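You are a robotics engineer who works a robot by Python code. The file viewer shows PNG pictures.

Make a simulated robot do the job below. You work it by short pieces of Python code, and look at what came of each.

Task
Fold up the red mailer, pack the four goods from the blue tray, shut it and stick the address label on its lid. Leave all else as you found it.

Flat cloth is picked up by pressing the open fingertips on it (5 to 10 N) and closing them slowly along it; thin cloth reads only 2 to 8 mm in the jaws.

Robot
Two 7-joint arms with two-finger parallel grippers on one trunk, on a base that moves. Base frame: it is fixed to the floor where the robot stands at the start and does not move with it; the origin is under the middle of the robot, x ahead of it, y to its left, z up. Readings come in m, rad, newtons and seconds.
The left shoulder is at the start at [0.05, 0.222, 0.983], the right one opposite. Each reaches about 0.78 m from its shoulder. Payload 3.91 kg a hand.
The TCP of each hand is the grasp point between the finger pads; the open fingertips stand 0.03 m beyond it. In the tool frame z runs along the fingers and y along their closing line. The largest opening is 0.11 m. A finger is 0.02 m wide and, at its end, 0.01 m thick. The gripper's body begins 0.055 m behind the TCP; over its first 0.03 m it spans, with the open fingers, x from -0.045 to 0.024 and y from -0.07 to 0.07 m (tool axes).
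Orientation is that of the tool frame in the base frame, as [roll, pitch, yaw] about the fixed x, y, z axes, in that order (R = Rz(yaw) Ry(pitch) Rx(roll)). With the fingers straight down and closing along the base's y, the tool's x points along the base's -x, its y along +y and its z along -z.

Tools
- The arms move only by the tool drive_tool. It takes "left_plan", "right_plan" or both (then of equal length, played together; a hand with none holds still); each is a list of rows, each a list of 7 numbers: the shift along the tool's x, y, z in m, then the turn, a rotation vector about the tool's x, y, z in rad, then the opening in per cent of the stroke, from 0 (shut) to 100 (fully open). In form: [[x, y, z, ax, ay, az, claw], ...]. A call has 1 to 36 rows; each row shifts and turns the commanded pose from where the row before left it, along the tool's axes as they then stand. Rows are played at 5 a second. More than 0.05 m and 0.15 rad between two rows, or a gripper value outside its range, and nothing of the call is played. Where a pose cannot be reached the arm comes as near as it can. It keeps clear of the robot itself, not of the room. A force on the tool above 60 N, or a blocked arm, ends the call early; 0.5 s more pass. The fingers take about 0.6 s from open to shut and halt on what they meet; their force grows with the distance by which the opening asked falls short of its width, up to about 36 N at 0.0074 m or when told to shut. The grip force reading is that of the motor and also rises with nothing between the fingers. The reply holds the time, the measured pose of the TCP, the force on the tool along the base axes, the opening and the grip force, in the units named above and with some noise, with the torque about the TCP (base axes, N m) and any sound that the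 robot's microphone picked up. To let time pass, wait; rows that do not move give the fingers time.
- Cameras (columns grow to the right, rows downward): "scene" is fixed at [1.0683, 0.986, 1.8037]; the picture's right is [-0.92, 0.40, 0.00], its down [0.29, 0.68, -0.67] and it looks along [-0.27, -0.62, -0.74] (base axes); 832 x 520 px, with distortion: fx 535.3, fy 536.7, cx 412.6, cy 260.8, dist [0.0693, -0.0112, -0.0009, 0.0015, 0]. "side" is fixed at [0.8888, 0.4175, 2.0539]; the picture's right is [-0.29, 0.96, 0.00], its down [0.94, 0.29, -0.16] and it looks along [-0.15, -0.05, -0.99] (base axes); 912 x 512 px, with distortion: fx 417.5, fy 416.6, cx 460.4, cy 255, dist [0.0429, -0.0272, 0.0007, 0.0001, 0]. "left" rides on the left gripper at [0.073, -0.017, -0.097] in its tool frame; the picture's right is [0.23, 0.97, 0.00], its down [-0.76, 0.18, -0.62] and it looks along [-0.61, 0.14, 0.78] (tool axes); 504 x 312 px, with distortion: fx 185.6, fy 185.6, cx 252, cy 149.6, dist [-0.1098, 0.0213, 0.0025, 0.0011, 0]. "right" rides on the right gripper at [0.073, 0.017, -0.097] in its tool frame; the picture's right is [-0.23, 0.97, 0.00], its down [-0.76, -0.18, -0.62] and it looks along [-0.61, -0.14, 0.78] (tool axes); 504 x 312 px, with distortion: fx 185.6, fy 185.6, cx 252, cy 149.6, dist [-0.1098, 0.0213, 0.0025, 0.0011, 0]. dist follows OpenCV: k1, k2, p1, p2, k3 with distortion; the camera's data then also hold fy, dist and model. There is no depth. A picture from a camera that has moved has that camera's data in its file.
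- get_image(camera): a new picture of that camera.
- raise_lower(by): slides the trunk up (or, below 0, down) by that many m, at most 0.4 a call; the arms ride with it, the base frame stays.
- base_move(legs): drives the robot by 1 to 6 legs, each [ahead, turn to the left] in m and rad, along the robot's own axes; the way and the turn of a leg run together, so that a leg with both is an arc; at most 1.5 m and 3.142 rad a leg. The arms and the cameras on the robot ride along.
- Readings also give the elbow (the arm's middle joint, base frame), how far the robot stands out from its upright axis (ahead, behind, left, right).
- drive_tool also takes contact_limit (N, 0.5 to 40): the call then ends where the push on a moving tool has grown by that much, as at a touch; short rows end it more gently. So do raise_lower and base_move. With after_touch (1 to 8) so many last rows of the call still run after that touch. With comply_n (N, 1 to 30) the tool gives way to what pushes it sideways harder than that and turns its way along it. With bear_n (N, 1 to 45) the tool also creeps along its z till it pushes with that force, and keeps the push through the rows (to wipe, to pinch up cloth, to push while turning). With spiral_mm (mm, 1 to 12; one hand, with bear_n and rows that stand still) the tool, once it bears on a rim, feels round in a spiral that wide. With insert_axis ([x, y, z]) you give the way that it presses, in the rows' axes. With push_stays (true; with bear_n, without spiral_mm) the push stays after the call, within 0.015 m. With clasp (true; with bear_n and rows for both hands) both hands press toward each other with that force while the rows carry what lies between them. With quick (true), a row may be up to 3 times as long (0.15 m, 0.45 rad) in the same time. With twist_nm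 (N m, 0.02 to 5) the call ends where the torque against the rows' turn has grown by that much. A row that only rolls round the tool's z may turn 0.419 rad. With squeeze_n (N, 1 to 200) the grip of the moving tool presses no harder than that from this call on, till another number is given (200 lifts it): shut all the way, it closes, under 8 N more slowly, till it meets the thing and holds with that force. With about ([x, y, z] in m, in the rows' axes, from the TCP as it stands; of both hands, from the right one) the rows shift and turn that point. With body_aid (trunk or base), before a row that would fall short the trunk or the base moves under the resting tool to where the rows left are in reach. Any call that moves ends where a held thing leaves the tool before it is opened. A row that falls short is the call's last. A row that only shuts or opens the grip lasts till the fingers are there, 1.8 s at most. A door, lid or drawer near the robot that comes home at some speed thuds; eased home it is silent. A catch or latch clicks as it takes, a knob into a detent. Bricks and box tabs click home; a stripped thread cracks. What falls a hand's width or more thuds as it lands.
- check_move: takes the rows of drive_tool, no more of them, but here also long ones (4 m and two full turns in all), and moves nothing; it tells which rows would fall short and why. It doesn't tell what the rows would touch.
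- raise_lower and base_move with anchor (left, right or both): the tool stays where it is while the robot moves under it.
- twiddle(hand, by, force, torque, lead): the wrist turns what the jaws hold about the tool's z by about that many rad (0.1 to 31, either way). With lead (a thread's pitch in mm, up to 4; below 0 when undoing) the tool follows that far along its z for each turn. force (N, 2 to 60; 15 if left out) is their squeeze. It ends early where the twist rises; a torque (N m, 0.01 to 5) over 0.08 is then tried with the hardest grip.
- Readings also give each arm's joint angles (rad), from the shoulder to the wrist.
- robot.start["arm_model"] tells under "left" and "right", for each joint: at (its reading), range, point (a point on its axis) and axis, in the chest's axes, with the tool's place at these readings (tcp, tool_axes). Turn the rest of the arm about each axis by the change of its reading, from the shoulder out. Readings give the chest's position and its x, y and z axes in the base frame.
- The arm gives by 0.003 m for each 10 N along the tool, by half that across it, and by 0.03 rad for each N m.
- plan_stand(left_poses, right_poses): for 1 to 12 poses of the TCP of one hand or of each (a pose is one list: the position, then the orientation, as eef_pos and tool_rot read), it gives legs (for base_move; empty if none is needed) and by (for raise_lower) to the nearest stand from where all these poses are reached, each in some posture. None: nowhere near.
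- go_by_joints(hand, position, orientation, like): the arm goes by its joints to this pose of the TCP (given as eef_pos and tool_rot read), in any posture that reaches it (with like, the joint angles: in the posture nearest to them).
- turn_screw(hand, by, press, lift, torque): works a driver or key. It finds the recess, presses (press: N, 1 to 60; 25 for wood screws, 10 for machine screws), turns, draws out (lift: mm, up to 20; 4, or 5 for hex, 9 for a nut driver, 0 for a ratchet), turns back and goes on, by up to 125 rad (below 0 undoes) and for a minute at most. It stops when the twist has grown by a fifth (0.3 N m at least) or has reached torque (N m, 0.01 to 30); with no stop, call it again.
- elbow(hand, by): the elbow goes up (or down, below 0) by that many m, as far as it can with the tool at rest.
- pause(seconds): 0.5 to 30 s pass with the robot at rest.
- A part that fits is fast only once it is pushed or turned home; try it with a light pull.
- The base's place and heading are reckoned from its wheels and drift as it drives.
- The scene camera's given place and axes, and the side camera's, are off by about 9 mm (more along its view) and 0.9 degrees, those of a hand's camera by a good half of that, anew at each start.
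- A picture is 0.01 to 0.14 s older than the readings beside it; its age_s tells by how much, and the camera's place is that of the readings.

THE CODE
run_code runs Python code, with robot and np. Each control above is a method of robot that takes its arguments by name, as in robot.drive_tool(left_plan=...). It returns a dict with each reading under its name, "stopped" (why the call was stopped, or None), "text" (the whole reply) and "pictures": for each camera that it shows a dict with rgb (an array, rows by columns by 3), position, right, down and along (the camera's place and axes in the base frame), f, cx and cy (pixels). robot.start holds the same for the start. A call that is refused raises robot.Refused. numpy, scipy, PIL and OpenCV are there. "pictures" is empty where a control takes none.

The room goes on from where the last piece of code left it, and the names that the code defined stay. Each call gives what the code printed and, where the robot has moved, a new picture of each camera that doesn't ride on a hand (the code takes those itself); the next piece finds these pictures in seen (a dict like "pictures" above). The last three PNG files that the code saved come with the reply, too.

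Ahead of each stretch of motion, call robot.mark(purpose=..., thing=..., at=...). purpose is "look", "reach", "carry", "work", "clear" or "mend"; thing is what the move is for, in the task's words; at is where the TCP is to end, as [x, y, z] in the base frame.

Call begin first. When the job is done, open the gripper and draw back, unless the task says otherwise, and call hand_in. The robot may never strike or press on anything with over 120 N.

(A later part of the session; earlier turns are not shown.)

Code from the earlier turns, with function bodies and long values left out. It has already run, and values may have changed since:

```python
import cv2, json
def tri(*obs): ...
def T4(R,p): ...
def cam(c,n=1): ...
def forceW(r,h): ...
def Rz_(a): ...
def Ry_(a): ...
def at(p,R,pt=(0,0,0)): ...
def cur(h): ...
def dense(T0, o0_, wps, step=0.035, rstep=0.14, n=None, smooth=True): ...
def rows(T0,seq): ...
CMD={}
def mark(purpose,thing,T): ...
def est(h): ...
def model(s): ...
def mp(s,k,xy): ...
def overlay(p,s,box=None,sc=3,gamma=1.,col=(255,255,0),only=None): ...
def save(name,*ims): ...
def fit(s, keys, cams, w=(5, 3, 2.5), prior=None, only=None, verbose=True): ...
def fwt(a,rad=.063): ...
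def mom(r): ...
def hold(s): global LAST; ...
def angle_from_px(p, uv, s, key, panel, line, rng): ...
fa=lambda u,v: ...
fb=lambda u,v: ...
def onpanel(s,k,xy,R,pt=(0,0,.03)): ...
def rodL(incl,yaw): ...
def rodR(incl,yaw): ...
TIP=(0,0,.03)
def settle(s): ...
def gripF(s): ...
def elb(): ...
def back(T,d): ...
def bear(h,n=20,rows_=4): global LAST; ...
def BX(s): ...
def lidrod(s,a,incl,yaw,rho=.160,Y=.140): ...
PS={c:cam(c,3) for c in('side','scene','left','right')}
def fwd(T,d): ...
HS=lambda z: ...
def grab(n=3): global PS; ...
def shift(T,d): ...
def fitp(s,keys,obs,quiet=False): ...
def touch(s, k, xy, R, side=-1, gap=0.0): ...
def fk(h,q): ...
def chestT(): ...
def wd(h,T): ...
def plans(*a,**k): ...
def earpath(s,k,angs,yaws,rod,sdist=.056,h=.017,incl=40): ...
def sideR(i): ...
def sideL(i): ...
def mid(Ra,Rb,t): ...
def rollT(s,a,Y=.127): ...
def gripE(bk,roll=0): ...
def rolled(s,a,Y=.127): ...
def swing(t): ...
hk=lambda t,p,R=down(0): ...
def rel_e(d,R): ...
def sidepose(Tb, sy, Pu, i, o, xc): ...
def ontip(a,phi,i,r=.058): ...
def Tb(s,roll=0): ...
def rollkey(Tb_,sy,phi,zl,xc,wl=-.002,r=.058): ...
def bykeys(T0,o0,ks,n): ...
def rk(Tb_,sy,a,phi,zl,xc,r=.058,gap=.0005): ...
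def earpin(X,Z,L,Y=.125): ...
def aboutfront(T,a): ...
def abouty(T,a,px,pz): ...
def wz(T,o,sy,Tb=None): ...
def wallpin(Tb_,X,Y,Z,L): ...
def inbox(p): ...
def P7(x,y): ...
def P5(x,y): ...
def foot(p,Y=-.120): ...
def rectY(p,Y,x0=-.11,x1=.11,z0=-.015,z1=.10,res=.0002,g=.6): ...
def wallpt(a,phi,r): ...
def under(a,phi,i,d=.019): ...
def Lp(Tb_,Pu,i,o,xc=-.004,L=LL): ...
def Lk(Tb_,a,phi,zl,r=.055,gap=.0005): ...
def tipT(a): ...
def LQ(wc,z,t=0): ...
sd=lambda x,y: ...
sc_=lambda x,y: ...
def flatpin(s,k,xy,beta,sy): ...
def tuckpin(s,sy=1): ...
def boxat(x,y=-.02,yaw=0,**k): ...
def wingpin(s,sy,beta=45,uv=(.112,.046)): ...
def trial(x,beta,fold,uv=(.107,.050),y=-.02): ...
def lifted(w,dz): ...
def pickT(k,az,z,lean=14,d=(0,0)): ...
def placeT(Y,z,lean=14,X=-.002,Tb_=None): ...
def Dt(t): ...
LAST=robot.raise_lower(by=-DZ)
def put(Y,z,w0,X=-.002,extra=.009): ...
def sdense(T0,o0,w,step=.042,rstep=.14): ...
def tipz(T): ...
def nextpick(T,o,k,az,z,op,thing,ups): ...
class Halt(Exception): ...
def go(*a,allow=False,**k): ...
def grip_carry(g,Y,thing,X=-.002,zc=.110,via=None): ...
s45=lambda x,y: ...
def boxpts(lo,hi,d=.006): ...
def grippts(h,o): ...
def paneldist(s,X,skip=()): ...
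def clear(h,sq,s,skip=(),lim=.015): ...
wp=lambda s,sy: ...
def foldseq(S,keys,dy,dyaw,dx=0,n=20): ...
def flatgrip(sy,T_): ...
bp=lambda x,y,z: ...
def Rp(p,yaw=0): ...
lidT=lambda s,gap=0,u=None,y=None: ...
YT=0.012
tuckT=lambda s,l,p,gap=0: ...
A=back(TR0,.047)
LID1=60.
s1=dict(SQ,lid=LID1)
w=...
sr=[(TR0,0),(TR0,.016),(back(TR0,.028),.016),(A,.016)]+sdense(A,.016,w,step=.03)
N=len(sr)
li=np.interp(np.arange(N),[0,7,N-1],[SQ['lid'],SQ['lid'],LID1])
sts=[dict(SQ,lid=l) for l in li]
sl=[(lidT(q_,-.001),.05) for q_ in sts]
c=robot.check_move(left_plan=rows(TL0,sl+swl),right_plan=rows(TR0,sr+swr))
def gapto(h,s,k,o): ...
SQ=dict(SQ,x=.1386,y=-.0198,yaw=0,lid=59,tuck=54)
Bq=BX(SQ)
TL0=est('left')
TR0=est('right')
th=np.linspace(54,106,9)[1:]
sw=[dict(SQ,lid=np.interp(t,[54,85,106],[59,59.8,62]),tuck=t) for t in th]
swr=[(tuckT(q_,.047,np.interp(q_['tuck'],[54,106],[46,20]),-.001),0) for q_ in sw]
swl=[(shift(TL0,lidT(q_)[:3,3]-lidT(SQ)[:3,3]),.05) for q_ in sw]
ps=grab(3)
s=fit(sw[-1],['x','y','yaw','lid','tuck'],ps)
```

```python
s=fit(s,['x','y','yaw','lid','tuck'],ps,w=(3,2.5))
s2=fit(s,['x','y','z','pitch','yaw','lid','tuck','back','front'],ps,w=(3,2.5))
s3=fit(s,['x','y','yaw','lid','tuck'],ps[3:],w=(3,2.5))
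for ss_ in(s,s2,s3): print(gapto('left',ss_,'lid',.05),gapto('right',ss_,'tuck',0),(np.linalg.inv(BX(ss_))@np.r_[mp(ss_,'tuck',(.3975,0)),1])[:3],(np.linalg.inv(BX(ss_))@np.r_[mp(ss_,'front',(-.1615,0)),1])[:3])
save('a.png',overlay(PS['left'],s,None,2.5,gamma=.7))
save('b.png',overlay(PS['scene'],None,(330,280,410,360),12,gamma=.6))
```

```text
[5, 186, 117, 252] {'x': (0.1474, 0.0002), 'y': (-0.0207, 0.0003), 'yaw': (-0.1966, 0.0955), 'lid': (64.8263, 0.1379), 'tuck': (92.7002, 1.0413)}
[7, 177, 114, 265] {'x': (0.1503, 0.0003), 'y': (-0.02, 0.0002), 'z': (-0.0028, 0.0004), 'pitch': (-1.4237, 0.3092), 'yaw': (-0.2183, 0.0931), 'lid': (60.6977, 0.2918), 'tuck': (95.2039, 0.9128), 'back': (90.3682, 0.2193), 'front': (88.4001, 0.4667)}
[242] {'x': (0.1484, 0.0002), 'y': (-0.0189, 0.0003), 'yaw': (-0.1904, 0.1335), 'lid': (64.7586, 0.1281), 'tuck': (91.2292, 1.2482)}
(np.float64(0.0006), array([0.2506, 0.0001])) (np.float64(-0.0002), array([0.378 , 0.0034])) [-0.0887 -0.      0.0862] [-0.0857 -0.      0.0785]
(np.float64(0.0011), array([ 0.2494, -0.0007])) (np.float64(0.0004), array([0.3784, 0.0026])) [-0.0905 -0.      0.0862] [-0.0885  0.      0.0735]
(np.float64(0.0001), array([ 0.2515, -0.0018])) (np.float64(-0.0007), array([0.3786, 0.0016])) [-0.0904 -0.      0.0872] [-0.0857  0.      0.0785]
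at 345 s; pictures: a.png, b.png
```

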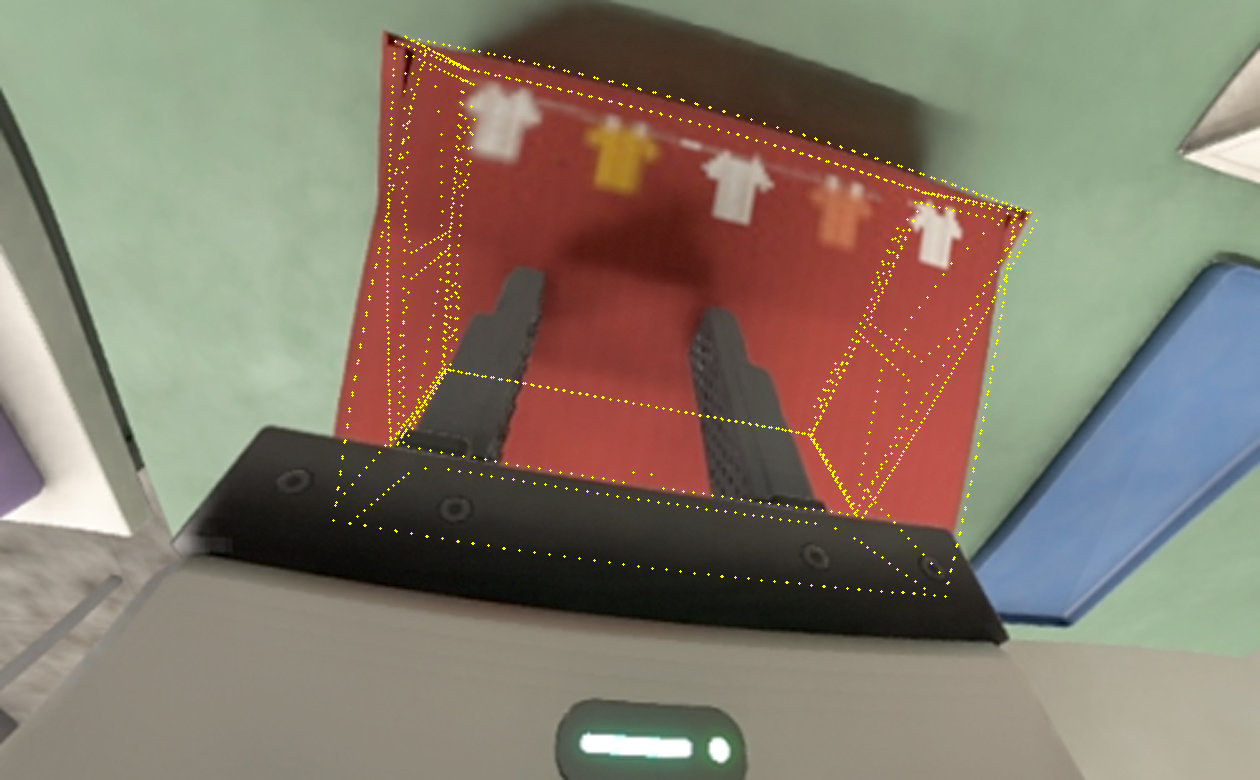

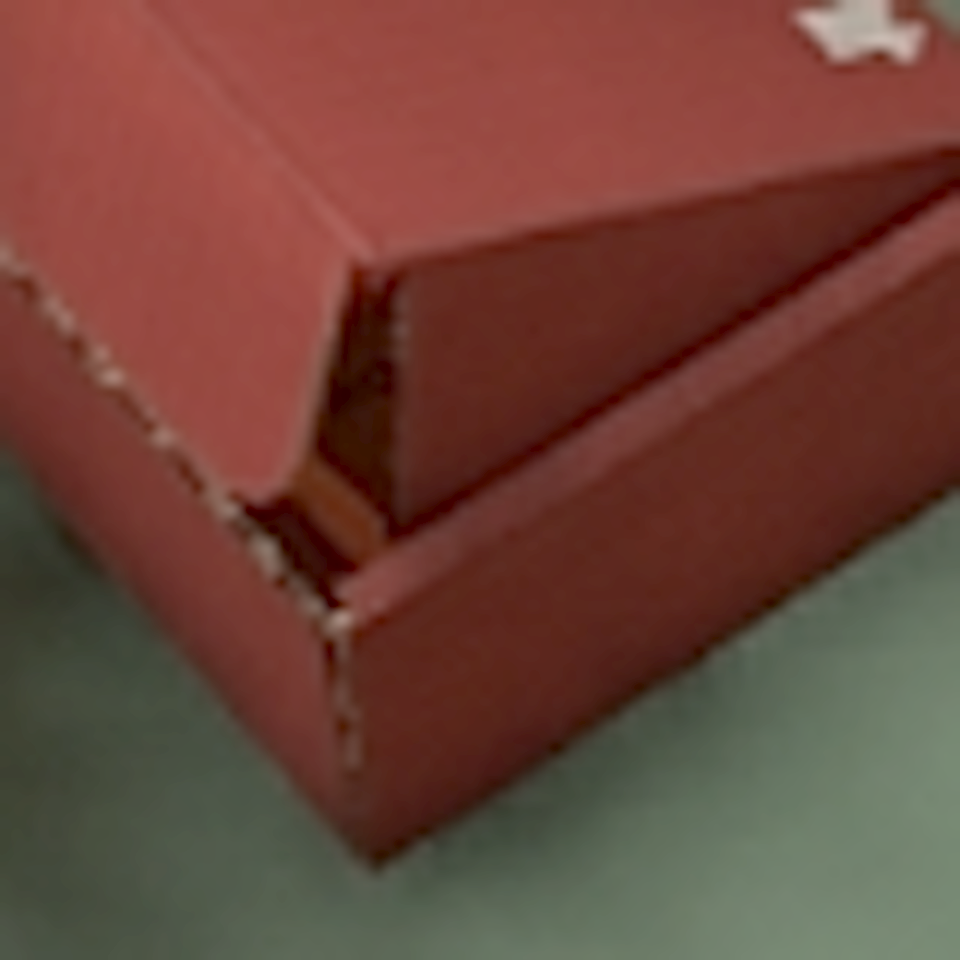

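```python
TR0=CMD['right'];TL0=CMD['left'];Cn=np.array([-.01,0,.03])
C0=(TR0@np.r_[Cn,1])[:3]
pr=[(at(C0+np.array([.0115,0,0])*f,Rp(20-10*f),Cn),0) for f in(1/3,2/3,1)]
pl=[(shift(TL0,np.array([-.001,0,.001])*f),.05) for f in(1/3,2/3,1)]
c=robot.check_move(left_plan=rows(TL0,pl),right_plan=rows(TR0,pr));print(c['text']);assert 'every row' in c['text']
mark('work','tuck flap of the mailer',pr[-1][0])
try:
    r=go(left=pl,right=pr,raw=True)
except Halt as e: print('HALT',e)
ps=grab(3)
s=fit(dict(s,back=90,lid=63,tuck=103,x=.151),['x','y','yaw','lid','tuck'],ps)
for ss_ in(s,): print(gapto('left',ss_,'lid',.05),gapto('right',ss_,'tuck',0),(np.linalg.inv(BX(ss_))@np.r_[mp(ss_,'tuck',(.3975,0)),1])[:3],(np.linalg.inv(BX(ss_))@np.r_[mp(ss_,'front',(-.1615,0)),1])[:3])
save('a.png',overlay(PS['right'],None,None,2.5,gamma=.7))
save('b.png',overlay(PS['scene'],None,(330,280,410,360),12,gamma=.6))
```

```text
every row is in reach
t 346.0 stopped: None {"left joints allow a turn about the tool's z of": [3.84, -2.269], "right joints allow a turn about the tool's z of": [0.873, -0.873], 'stops so far': '2, the hardest at 82 N'}
  left p [0.1602 0.0144 0.1531] z [ 0.181 -0.002 -0.983] F [ 4.4 -0.2  3.6] M [-0.04 -0.13  0.02] op 0.05 0.1 q [ 2.04  0.14 -2.03  1.18 -1.13  1.32  0.92] 
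  right p [ 0.0523 -0.0091  0.1179] z [ 0.985  0.003 -0.171] F [-6.3  0.8 -0.8] M [0.01 0.04 0.04] op 0.0001 27.8 q [ 2.08 -0.14 -2.27  2.12 -2.55  1.7   2.53] 
   err left [ 1.079  -0.2359  0.8353] mm 0.29 deg; rows 3
   err right [ 1.363  -1.299  -1.9911] mm 0.32 deg; rows 3
[3, 182, 110, 125] {'x': (0.1496, 0.0001), 'y': (-0.0213, 0.0002), 'yaw': (0.234, 0.0929), 'lid': (62.1435, 0.0589), 'tuck': (108.023, 0.7217)}
(np.float64(0.0008), array([0.2514, 0.0004])) (np.float64(-0.0007), array([0.3582, 0.0227])) [-0.0724  0.      0.0835] [-0.0857 -0.      0.0785]
at 346 s; pictures: scene, side, a.png, b.png
```

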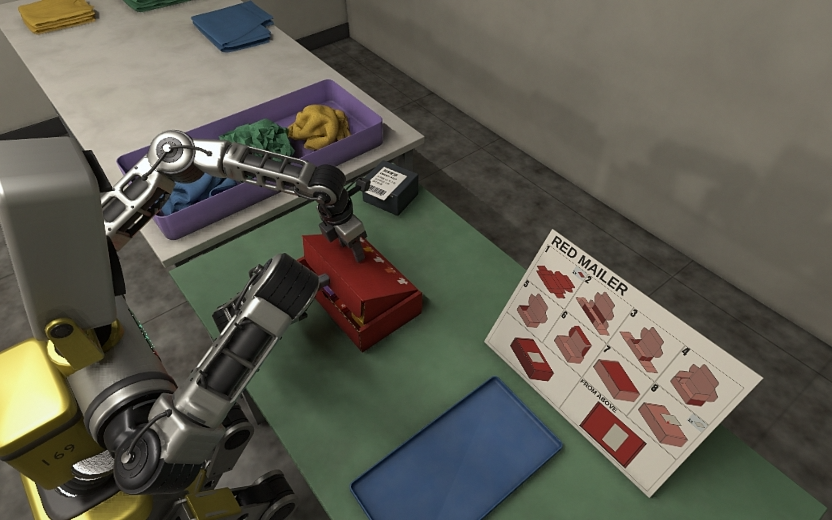

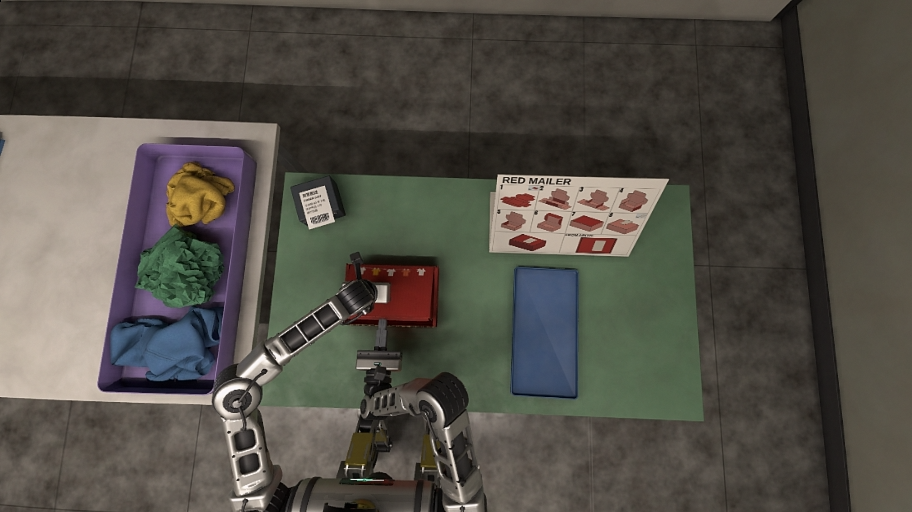

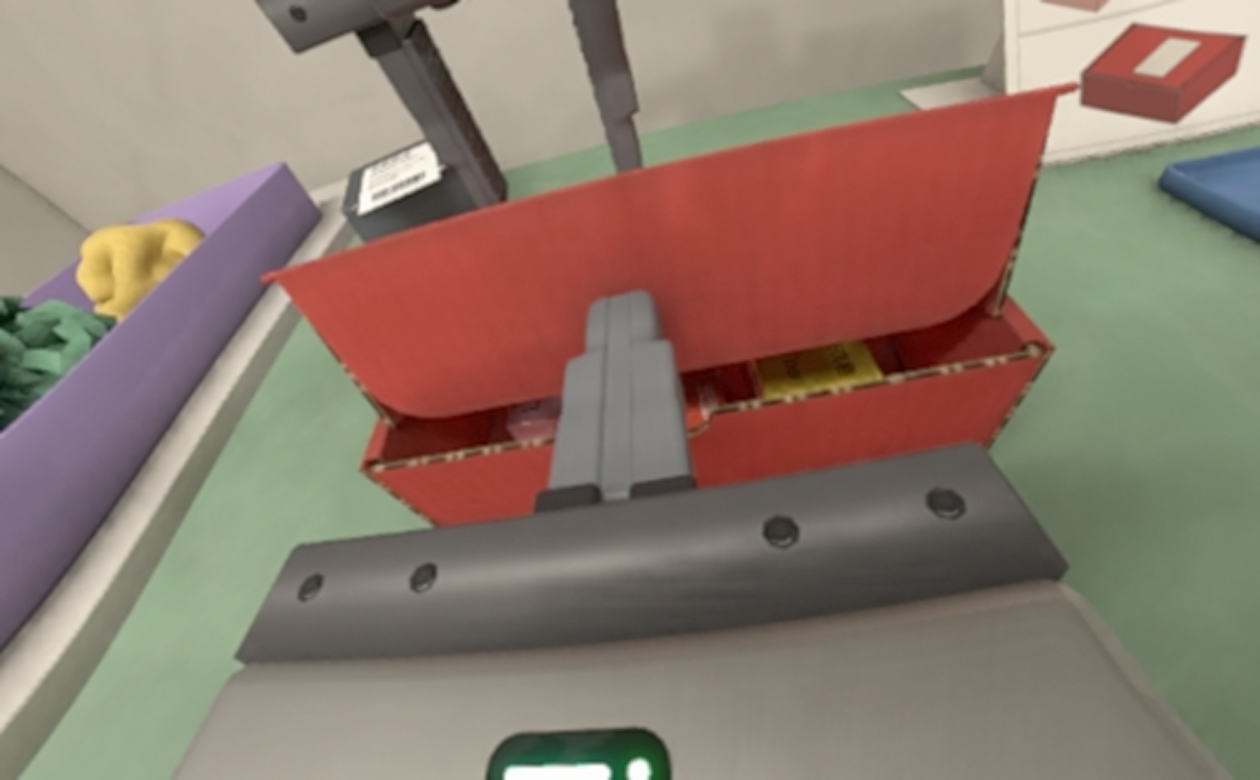

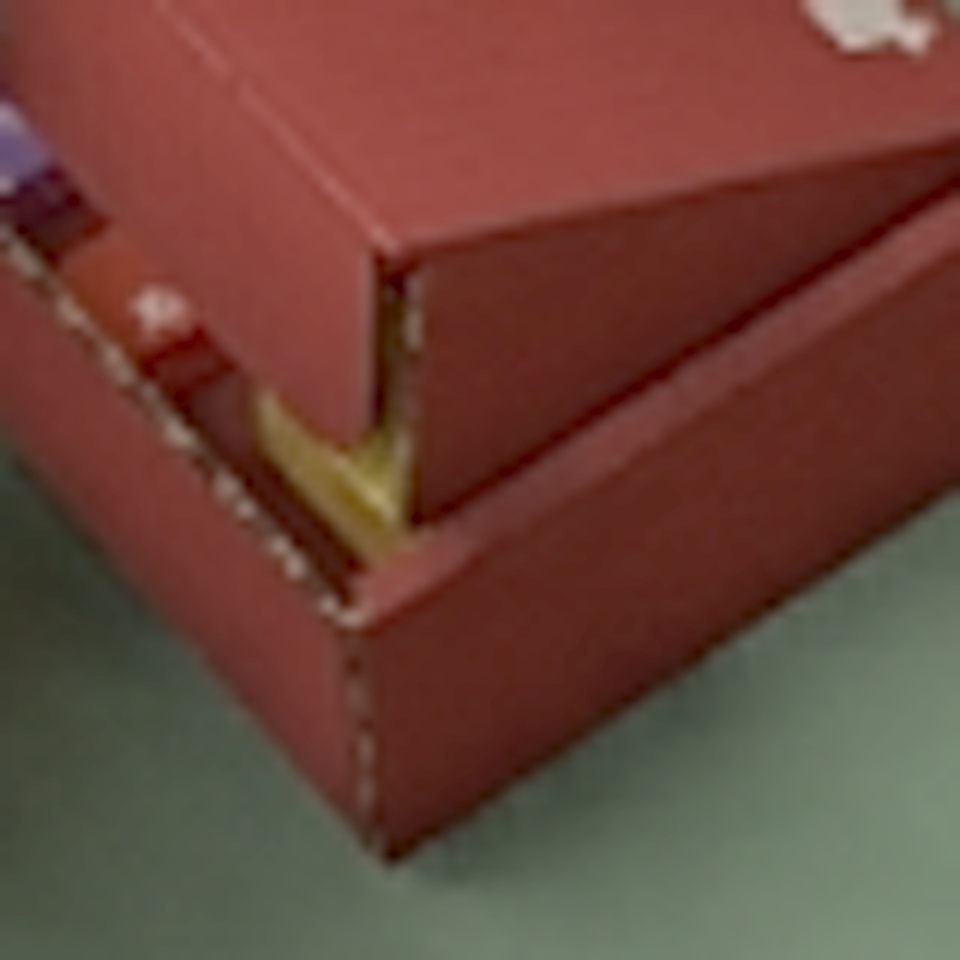

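```python
SQ=dict(s);TL0=CMD['left'];TR0=CMD['right']
st=[dict(SQ,lid=SQ['lid']+6.8*f,tuck=SQ['tuck']-3*f) for f in(1/3,2/3,1)]
pl=[(shift(TL0,lidT(q_,u=.087)[:3,3]-lidT(SQ,u=.087)[:3,3]),.05) for q_ in st]
pr=[(shift(TR0,tuckT(q_,.043-.004*f,10)[:3,3]-tuckT(SQ,.043,10)[:3,3]),0) for q_,f in zip(st,(1/3,2/3,1))]
clear('right',pr,st,skip=('tuck',),lim=.03);print(pr[-1][0][:3,3]-TR0[:3,3],pl[-1][0][:3,3]-TL0[:3,3])
c=robot.check_move(left_plan=rows(TL0,pl),right_plan=rows(TR0,pr));print(c['text']);assert 'every row' in c['text']
mark('work','lid and tuck flap of the mailer',pl[-1][0])
try:
    r=go(left=pl,right=pr,raw=True)
except Halt as e: print('HALT',e)
ps=grab(3)
s=fit(st[-1],['x','y','yaw','lid','tuck'],ps)
for ss_ in(s,): print(gapto('left',ss_,'lid',.05),gapto('right',ss_,'tuck',0),(np.linalg.inv(BX(ss_))@np.r_[mp(ss_,'tuck',(.3975,0)),1])[:3])
save('a.png',overlay(PS['right'],None,None,2.5,gamma=.7))
save('b.png',overlay(PS['scene'],None,(330,280,410,360),12,gamma=.6))
```

```text
right 0 ['finger-front 22']
  right 1 ['finger-front 17']
  right 2 ['finger-front 13']
[-0.0055 -0.     -0.0141] [-0.0054 -0.     -0.0099]
every row is in reach
t 346.9 stopped: None {"left joints allow a turn about the tool's z of": [4.014, -2.269], "right joints allow a turn about the tool's z of": [0.698, -0.698], 'stops so far': '2, the hardest at 82 N'}
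  left p [0.1549 0.0152 0.145 ] z [ 0.186 -0.002 -0.983] F [ 7.7 -1.4  7. ] M [-0.08 -0.2  -0.03] op 0.0499 0.0 q [ 2.05  0.16 -2.03  1.24 -1.15  1.29  0.95] 
  right p [ 0.045  -0.007   0.1058] z [ 0.984 -0.003 -0.176] F [-5.1 -0.3 -2.1] M [0.02 0.08 0.  ] op 0.0001 27.6 q [ 2.04 -0.17 -2.28  2.12 -2.55  1.74  2.55] 
   err left [1.2151 0.6128 2.6665] mm 0.57 deg; rows 3
   err right [-0.4829  0.8479  0.0085] mm 0.29 deg; rows 3
[1, 211, 106, 207] {'x': (0.1486, 0.0001), 'y': (-0.0209, 0.0002), 'yaw': (0.4979, 0.0971), 'lid': (68.2023, 0.1926), 'tuck': (102.9283, 1.0441)}
(np.float64(0.0016), array([0.2518, 0.0012])) (np.float64(-0.001), array([0.3547, 0.0239])) [-0.0785  0.      0.0676]
at 347 s; pictures: scene, side, a.png, b.png
```

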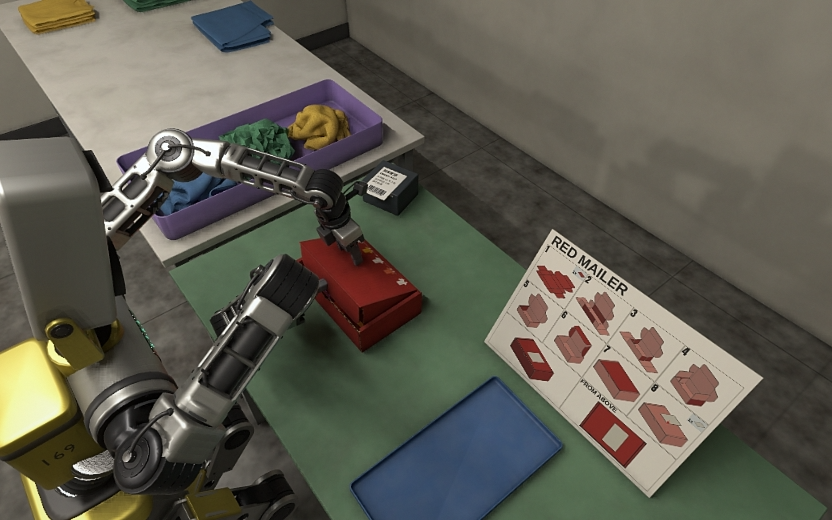

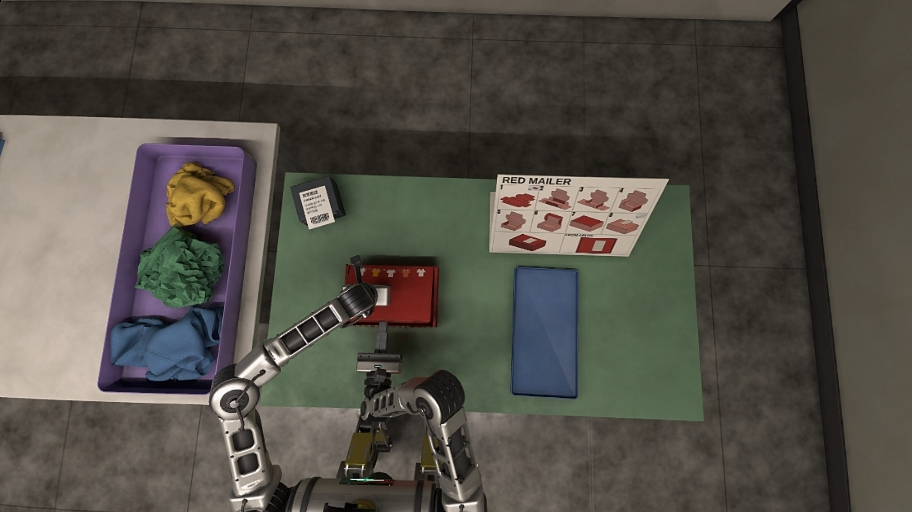

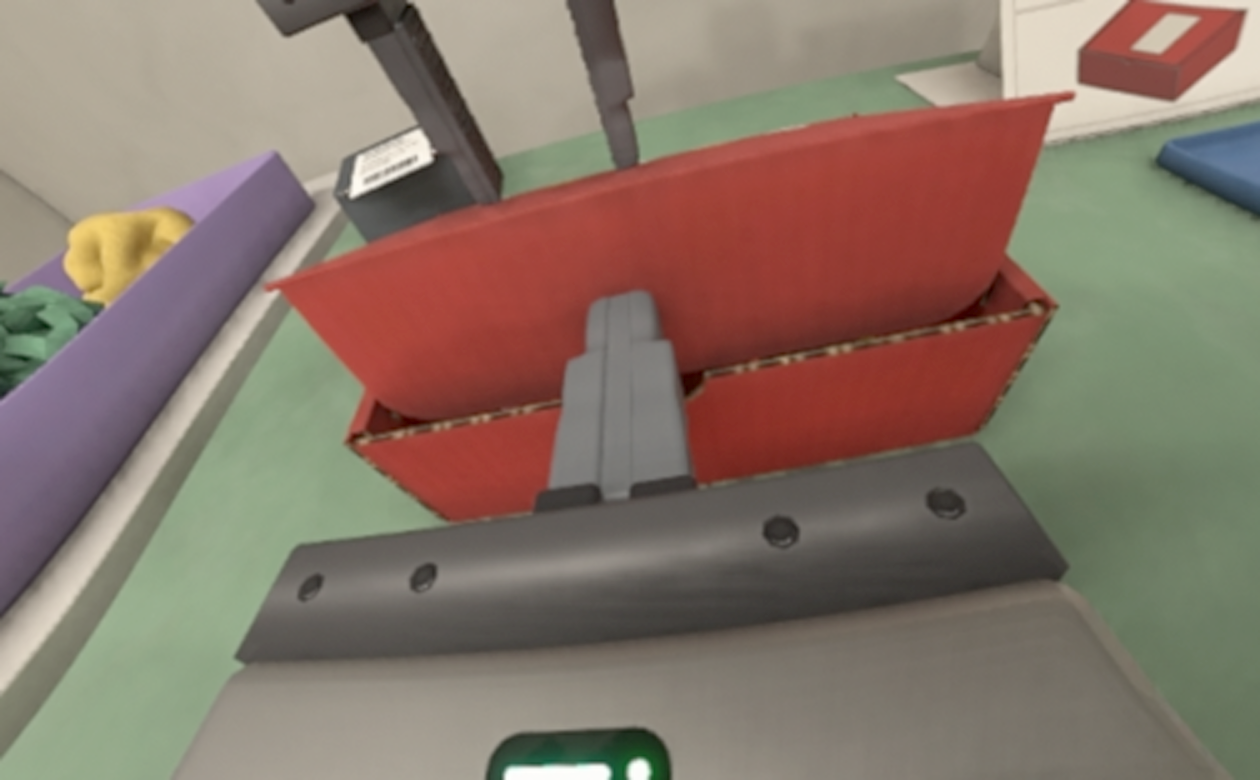

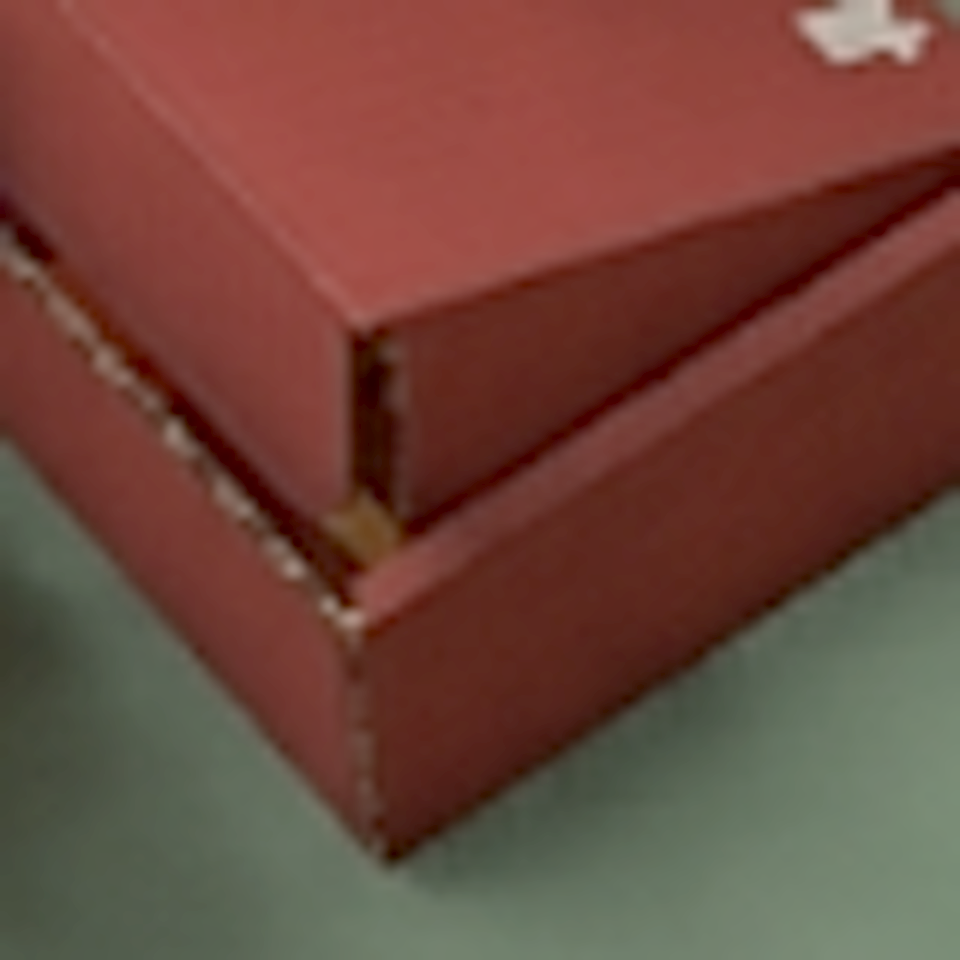

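```python
SQ=dict(s,y=-.0195);Bq=BX(SQ);TL0=CMD['left'];TR0=CMD['right']
A=shift(TR0,[-.014,0,.002])
w=[(at(bp(-.108,-.02,.112),Rp(22),TIP),0),(at(bp(-.098,-.085,.135),Rp(40),TIP),0),(at(bp(-.035,-.14,.145),Rp(65),TIP),0)]
pr=[(A,0)]+sdense(A,0,w,step=.035);N=len(pr)
li=np.interp(np.arange(N),[-1,0,N-2,N-1],[SQ['lid'],SQ['lid']+1.5,90,91.5]);st=[dict(SQ,lid=l,tuck=np.interp(l,[68,90],[98,90])) for l in li]
pl=[(shift(TL0,lidT(q_,u=.087)[:3,3]-lidT(SQ,u=.087)[:3,3]),.05) for q_ in st]
clear('right',pr,st,lim=.015);print(N,li.round(1),[round(wd('right',a),3) for a,_ in pr],(pl[-1][0]@[0,0,.03,1]))
c=robot.check_move(left_plan=rows(TL0,pl),right_plan=rows(TR0,pr));print(c['text']);assert 'every row' in c['text']
mark('work','lid of the mailer',pl[-1][0])
try:
    r=go(left=pl,right=pr,raw=True)
except Halt as e: print('HALT',e)
ps=grab(3)
s=fit(dict(st[-1],lid=89),['x','y','yaw'],ps,only=('base','front','back','out','strip'))
print(gapto('left',dict(s,lid=90),'lid',.05))
save('a.png',overlay(PS['right'],None,None,2.5,gamma=.7))
save('b.png',overlay(PS['scene'],None,(290,220,440,360),7,gamma=.6))
```

```text
right 0 ['finger-tuck 9']
8 [69.7 73.1 76.5 79.9 83.2 86.6 90.  91.5] [0.312, 0.281, 0.261, 0.253, 0.263, 0.29, 0.331, 0.381] [0.1502 0.0145 0.0749 1.    ]
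every row is in reach
t 349.6 stopped: None {"left joints allow a turn about the tool's z of": [4.014, -2.269], "right joints allow a turn about the tool's z of": [1.92, -4.189], 'stops so far': '2, the hardest at 82 N'}
  left p [0.1426 0.0147 0.109 ] z [ 0.171 -0.004 -0.985] F [ 1.2  0.2 17.2] M [ 0.1  -0.01 -0.01] op 0.05 0.1 q [ 2.02  0.17 -2.08  1.32 -1.17  1.21  0.99] 
  right p [ 0.1051 -0.1602  0.1727] z [ 0.424  0.002 -0.906] F [-0.3 -0.8  0.3] M [-0.01 -0.05  0.01] op 0.0001 27.6 q [ 2.28  0.6  -2.11  1.85 -1.44  1.14  1.17] 
   err left [-2.3047  0.1614  4.5578] mm 0.65 deg; rows 8
   err right [ 2.995  -0.4363  0.4694] mm 0.39 deg; rows 8
[7, 134, 33, 110] {'x': (0.1452, 0.0002), 'y': (-0.022, 0.0002), 'yaw': (0.487, 0.1047)}
(np.float64(-0.0018), array([0.2524, 0.0719]))
at 350 s; pictures: scene, side, a.png, b.png
```

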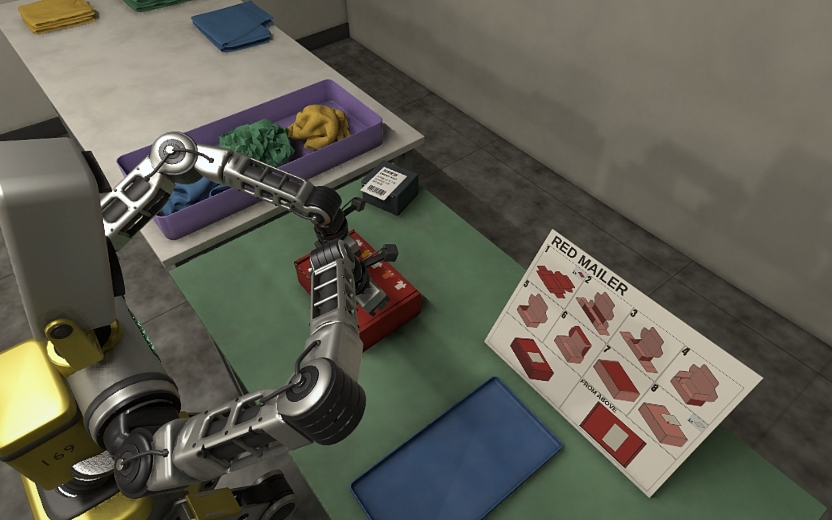

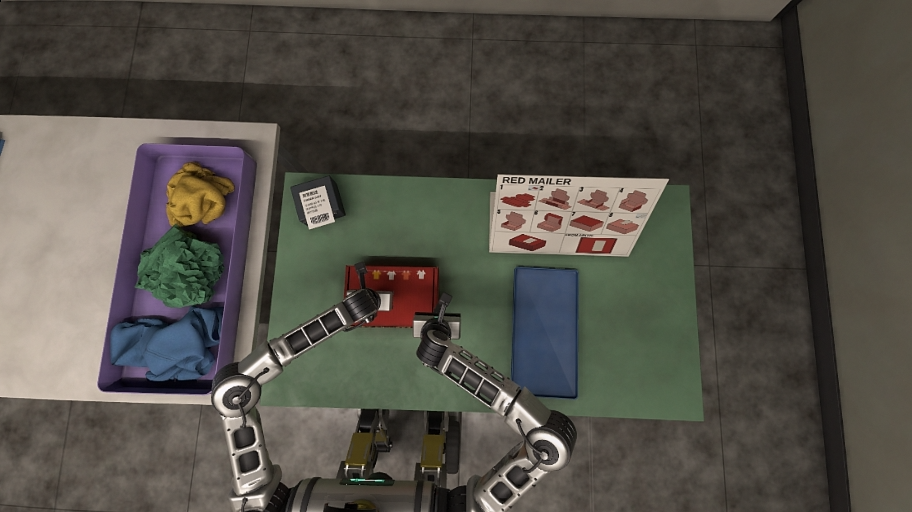

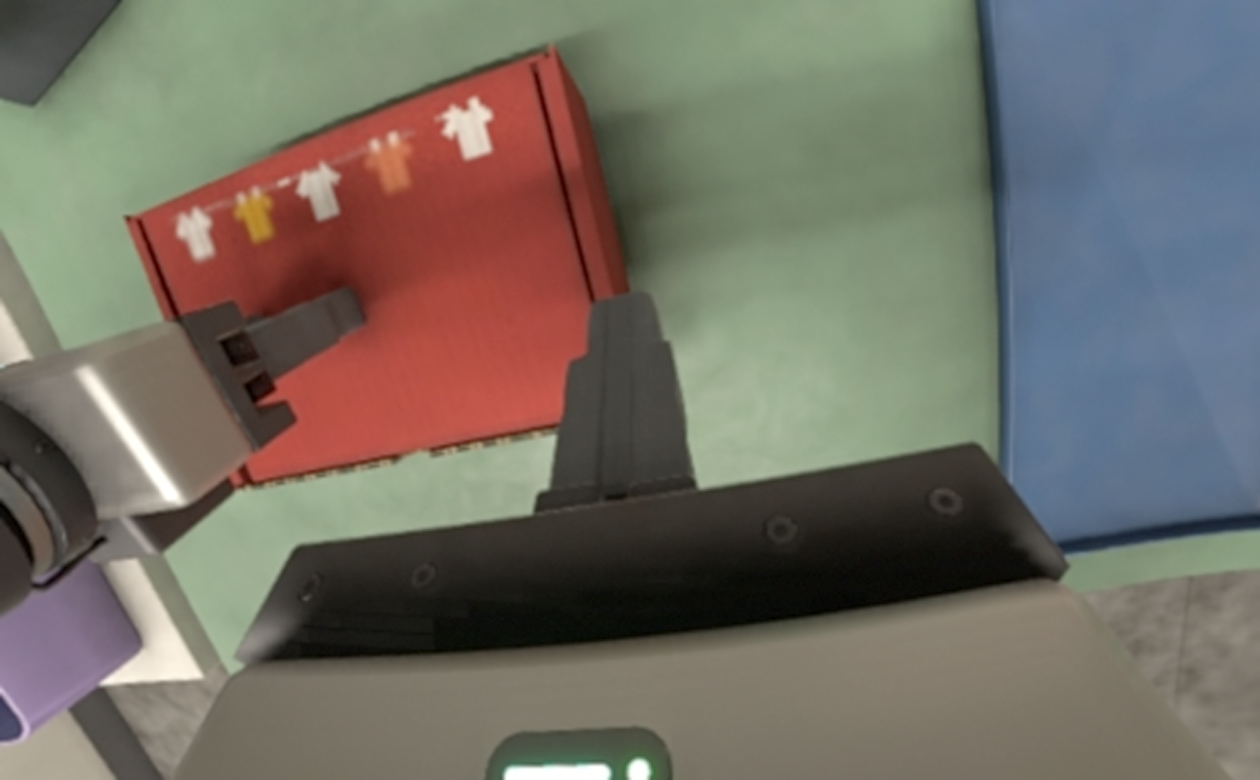

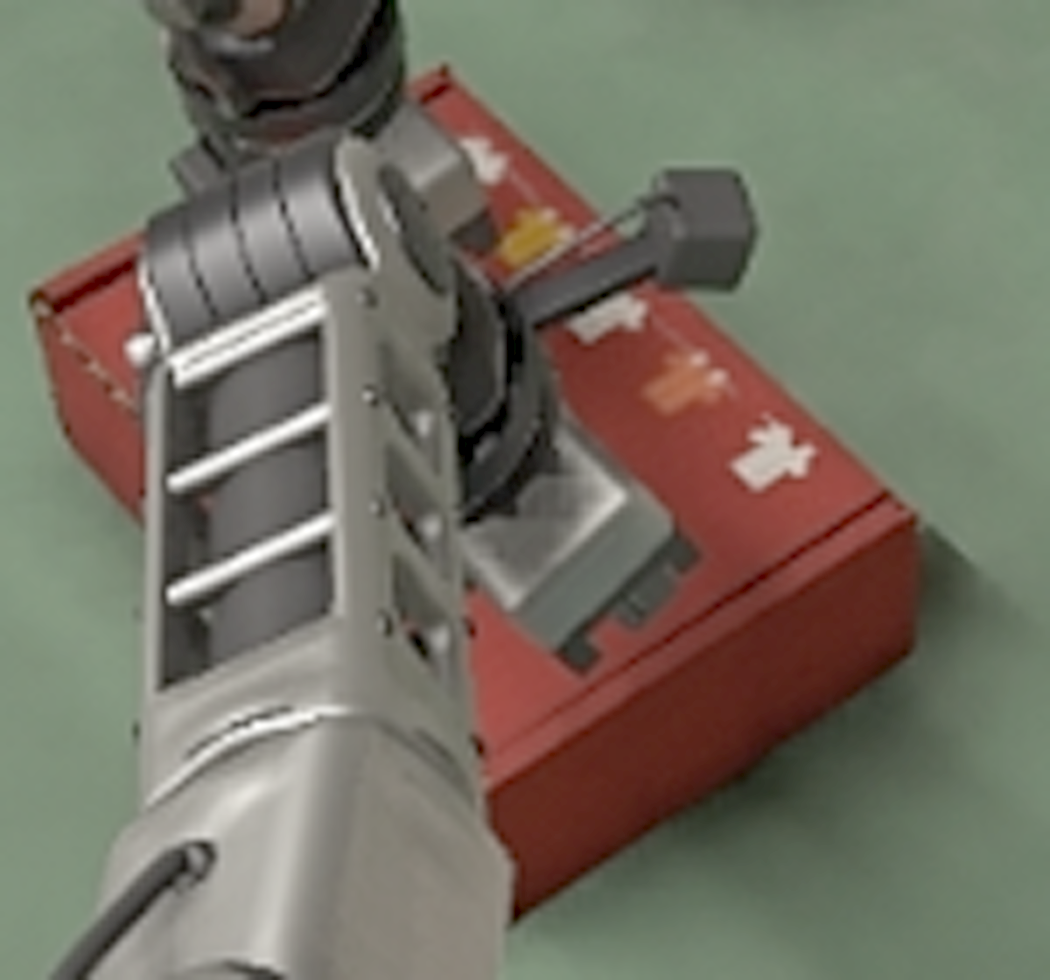

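```python
pS=cam('scene',8);pD=cam('side',8)
save('a.png',overlay(pS,None,(490,320,710,500),5))
save('b.png',overlay(pS,None,(350,150,430,225),9),overlay(pD,None,(280,168,355,238),9))
import glob;print(sorted(glob.glob('*.png')))
```

```text
['a.png', 'b.png', 'c.png']
at 350 s; pictures: a.png, b.png
```

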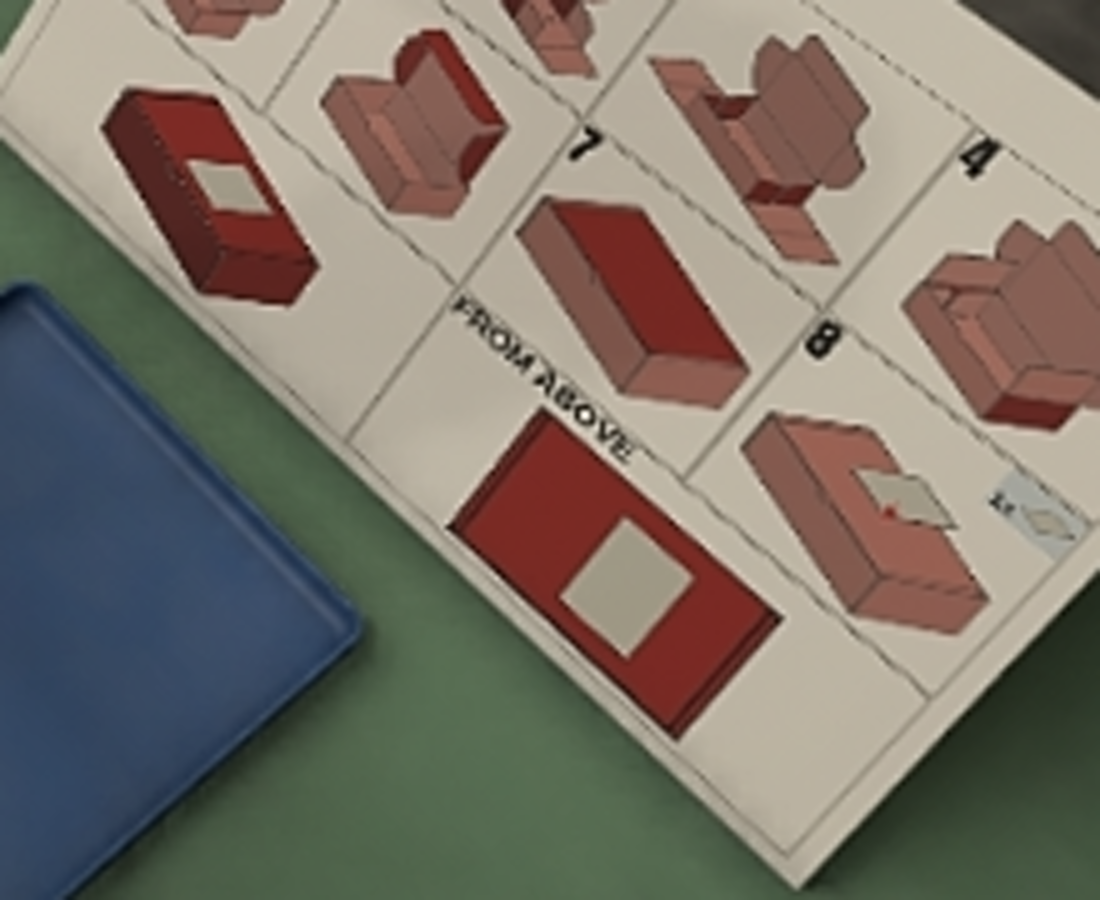

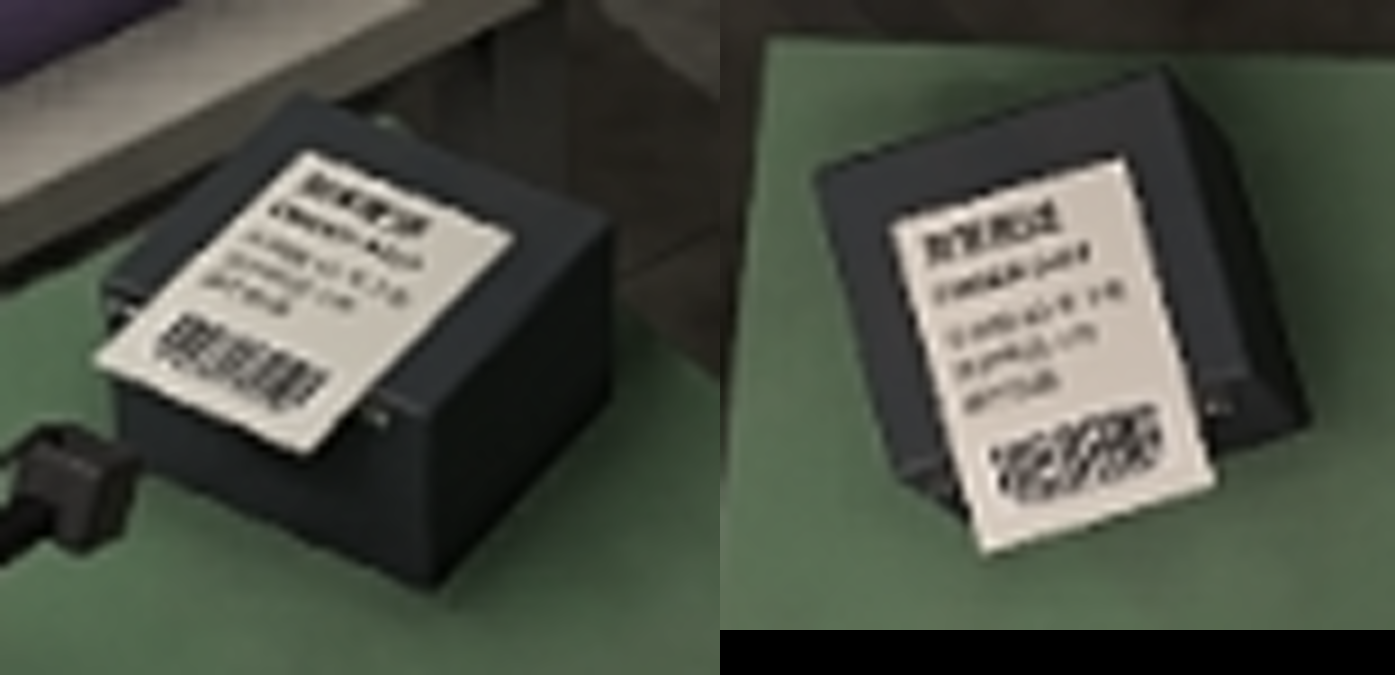

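```python
H=cv2.getPerspectiveTransform(np.float32([(543,407),(784,618),(677,741),(446,528)]),np.float32([(.0858,.128),(.0858,-.128),(-.0858,-.128),(-.0858,.128)]))
Lc=cv2.perspectiveTransform(np.float32([[(622,517),(693,578),(628,659),(560,597)]]),H)[0];print(Lc,Lc.mean(0))
u1=lambda x,y:((x+.5)/9-.5+350,(y+.5)/9-.5+150);u2=lambda x,y:((x-720+.5)/9-.5+280,(y+.5)/9-.5+168)
pairs={'FL':((305,150),(890,220)),'FR':((517,237),(1123,156)),'NR':((312,455),(1216,481)),'NL':((92,358),(983,553)),'dNR':((428,410),(1246,372)),'dNL':((103,282),(898,470)),'dFR':((610,215),(1162,68)),'dFL':((297,92),(814,172)),'barR':((380,418),(1215,406))}
LP={}
for k,(a,b) in pairs.items():
    LP[k],e=tri((pS,u1(*a)),(pD,u2(*b)));print(k,LP[k],round(e*1000,1))
ax=(LP['FL']+LP['FR']-LP['NL']-LP['NR'])/2;print(np.linalg.norm(ax),np.degrees(np.arctan2(ax[1],ax[0])),ax)
ax[2]=0;ax/=np.linalg.norm(ax);N0=(LP['NL']+LP['NR'])/2
for k in('dNR','dNL','barR'): print(k,(LP[k]-N0)@ax)
print(LAST['left_joint angles'],LAST['left_elbow'])
```

```text
[[ 0.053   0.02  ]
 [ 0.0544 -0.0546]
 [-0.0564 -0.0569]
 [-0.0565  0.0173]] [-0.0014 -0.0186]
FL [0.4383 0.2632 0.0728] 0.7
FR [0.4634 0.1905 0.0724] 0.0
NR [0.3573 0.1529 0.07  ] 0.1
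NL [0.3297 0.2233 0.0741] 0.4
dNR [0.3933 0.145  0.0729] 0.6
dNL [0.3566 0.2552 0.0682] 1.1
dFR [0.493  0.181  0.0721] 0.8
dFL [0.4541 0.2892 0.0716] 0.4
barR [0.383  0.1553 0.0683] 0.8
0.11413792826739118 19.87536966883092 [0.1073 0.0388 0.0006]
dNR 0.03214905314708248
dNL 0.035072431955824615
barR 0.025990490465502596
[2.016, 0.168, -2.079, 1.316, -1.168, 1.213, 0.993] [1.1953, 0.0123, 1.1612]
at 350 s; pictures: none, as the robot has not moved
```

```python
SC=dict(s,lid=90.6,tuck=90,x=.1455,y=-.021,yaw=.45);Bq=BX(SC)
LAB0=T4(Rz_(19.9),[*((LP['NL']+LP['NR']+LP['FL']+LP['FR'])/4)[:2],.0722])   # label frame: centre, x to far end
HL,HW=.0555,.0375
def Rlev(psi,side):
    z=Rz_(psi)@np.array([1.,0,0]);x=side*Rz_(psi)@np.array([0,1.,0]);return np.c_[x,np.cross(z,x),z]
def labgrasp(psi,side,d=.015,y=0): return at((LAB0@[-HL+d,y,0,1])[:3],Rlev(psi,side),TIP)
def labplace(s,al,gap=0,zl=.0795):
    F=BX(s)@T4(np.eye(3),[-.001+HL,-.0186,zl+gap]);return F@T4(Ry_(al),[0,0,0])@T4(np.eye(3),[-HL,0,0])
TL0=est('left')
for side in(1,-1):
  for psi in(0,-10,-20):
    G=labgrasp(psi,side);GH=np.linalg.inv(LAB0)@G;Pp=labplace(SC,7.5)@GH
    up=shift(TL0,[0,0,.025]);pre=back(G,.05)
    M_=at([.24,.16,.125],mid(up[:3,:3],G[:3,:3],.6),TIP)
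    w=[(up,.03),(M_,.02),(pre,.02),(G,.02),(shift(G,[0,0,.05]),0),(shift(Pp,[0,0,.04]),0),(Pp,0),(back(Pp,.04),.005)]
    sq=dense(TL0,.05,w,n=34)
    c=robot.check_move(left_plan=rows(TL0,sq));print(side,psi,c['text'][:400],[round(wd('left',a),3) for a in(G,Pp,back(Pp,.04))])
print(c.keys())
```

```text
1 0 left hand would fall short: row 15, 20, 21, 22, 23, 24, 25, 26, 27, 28, 29, 30, 31 (row 15: joint 5 at its end (1 is at the shoulder); short by 0.015 m and 0.105 rad; another posture of the arm reaches the last pose; with body_aid the robot looks for a place from which the rows are in reach) [0.504, 0.315, 0.278]
1 -10 left hand would fall short: row 27, 28, 29, 30 (row 27: the arm would meet the robot's body; short by 0.038 m and 0.035 rad; another posture of the arm reaches the last pose; with body_aid the robot looks for a place from which the rows are in reach) [0.508, 0.311, 0.273]
1 -20 every row is in reach [0.521, 0.318, 0.282]
-1 0 left hand would fall short: row 15, 16, 17 (row 15: joint 3, 5 at its end (1 is at the shoulder); short by 0.021 m and 0.122 rad; another posture of the arm reaches the last pose; with body_aid the robot looks for a place from which the rows are in reach) [0.504, 0.315, 0.278]
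-1 -10 left hand would fall short: row 14, 15, 16, 17, 18, 33 (row 14: joint 5 at its end (1 is at the shoulder); short by 0.016 m and 0.105 rad; another posture of the arm reaches the last pose; with body_aid the robot looks for a place from which the rows are in reach) [0.508, 0.311, 0.273]
-1 -20 left hand would fall short: row 13, 14, 15, 16, 17, 18 (row 13: joint 5 at its end (1 is at the shoulder); short by 0.006 m and 0.035 rad; another posture of the arm reaches the last pose; with body_aid the robot looks for a place from which the rows are in reach) [0.521, 0.318, 0.282]
dict_keys(['stopped', 'text', 'left hand would fall short', 'pictures'])
at 350 s; pictures: scene, side
```

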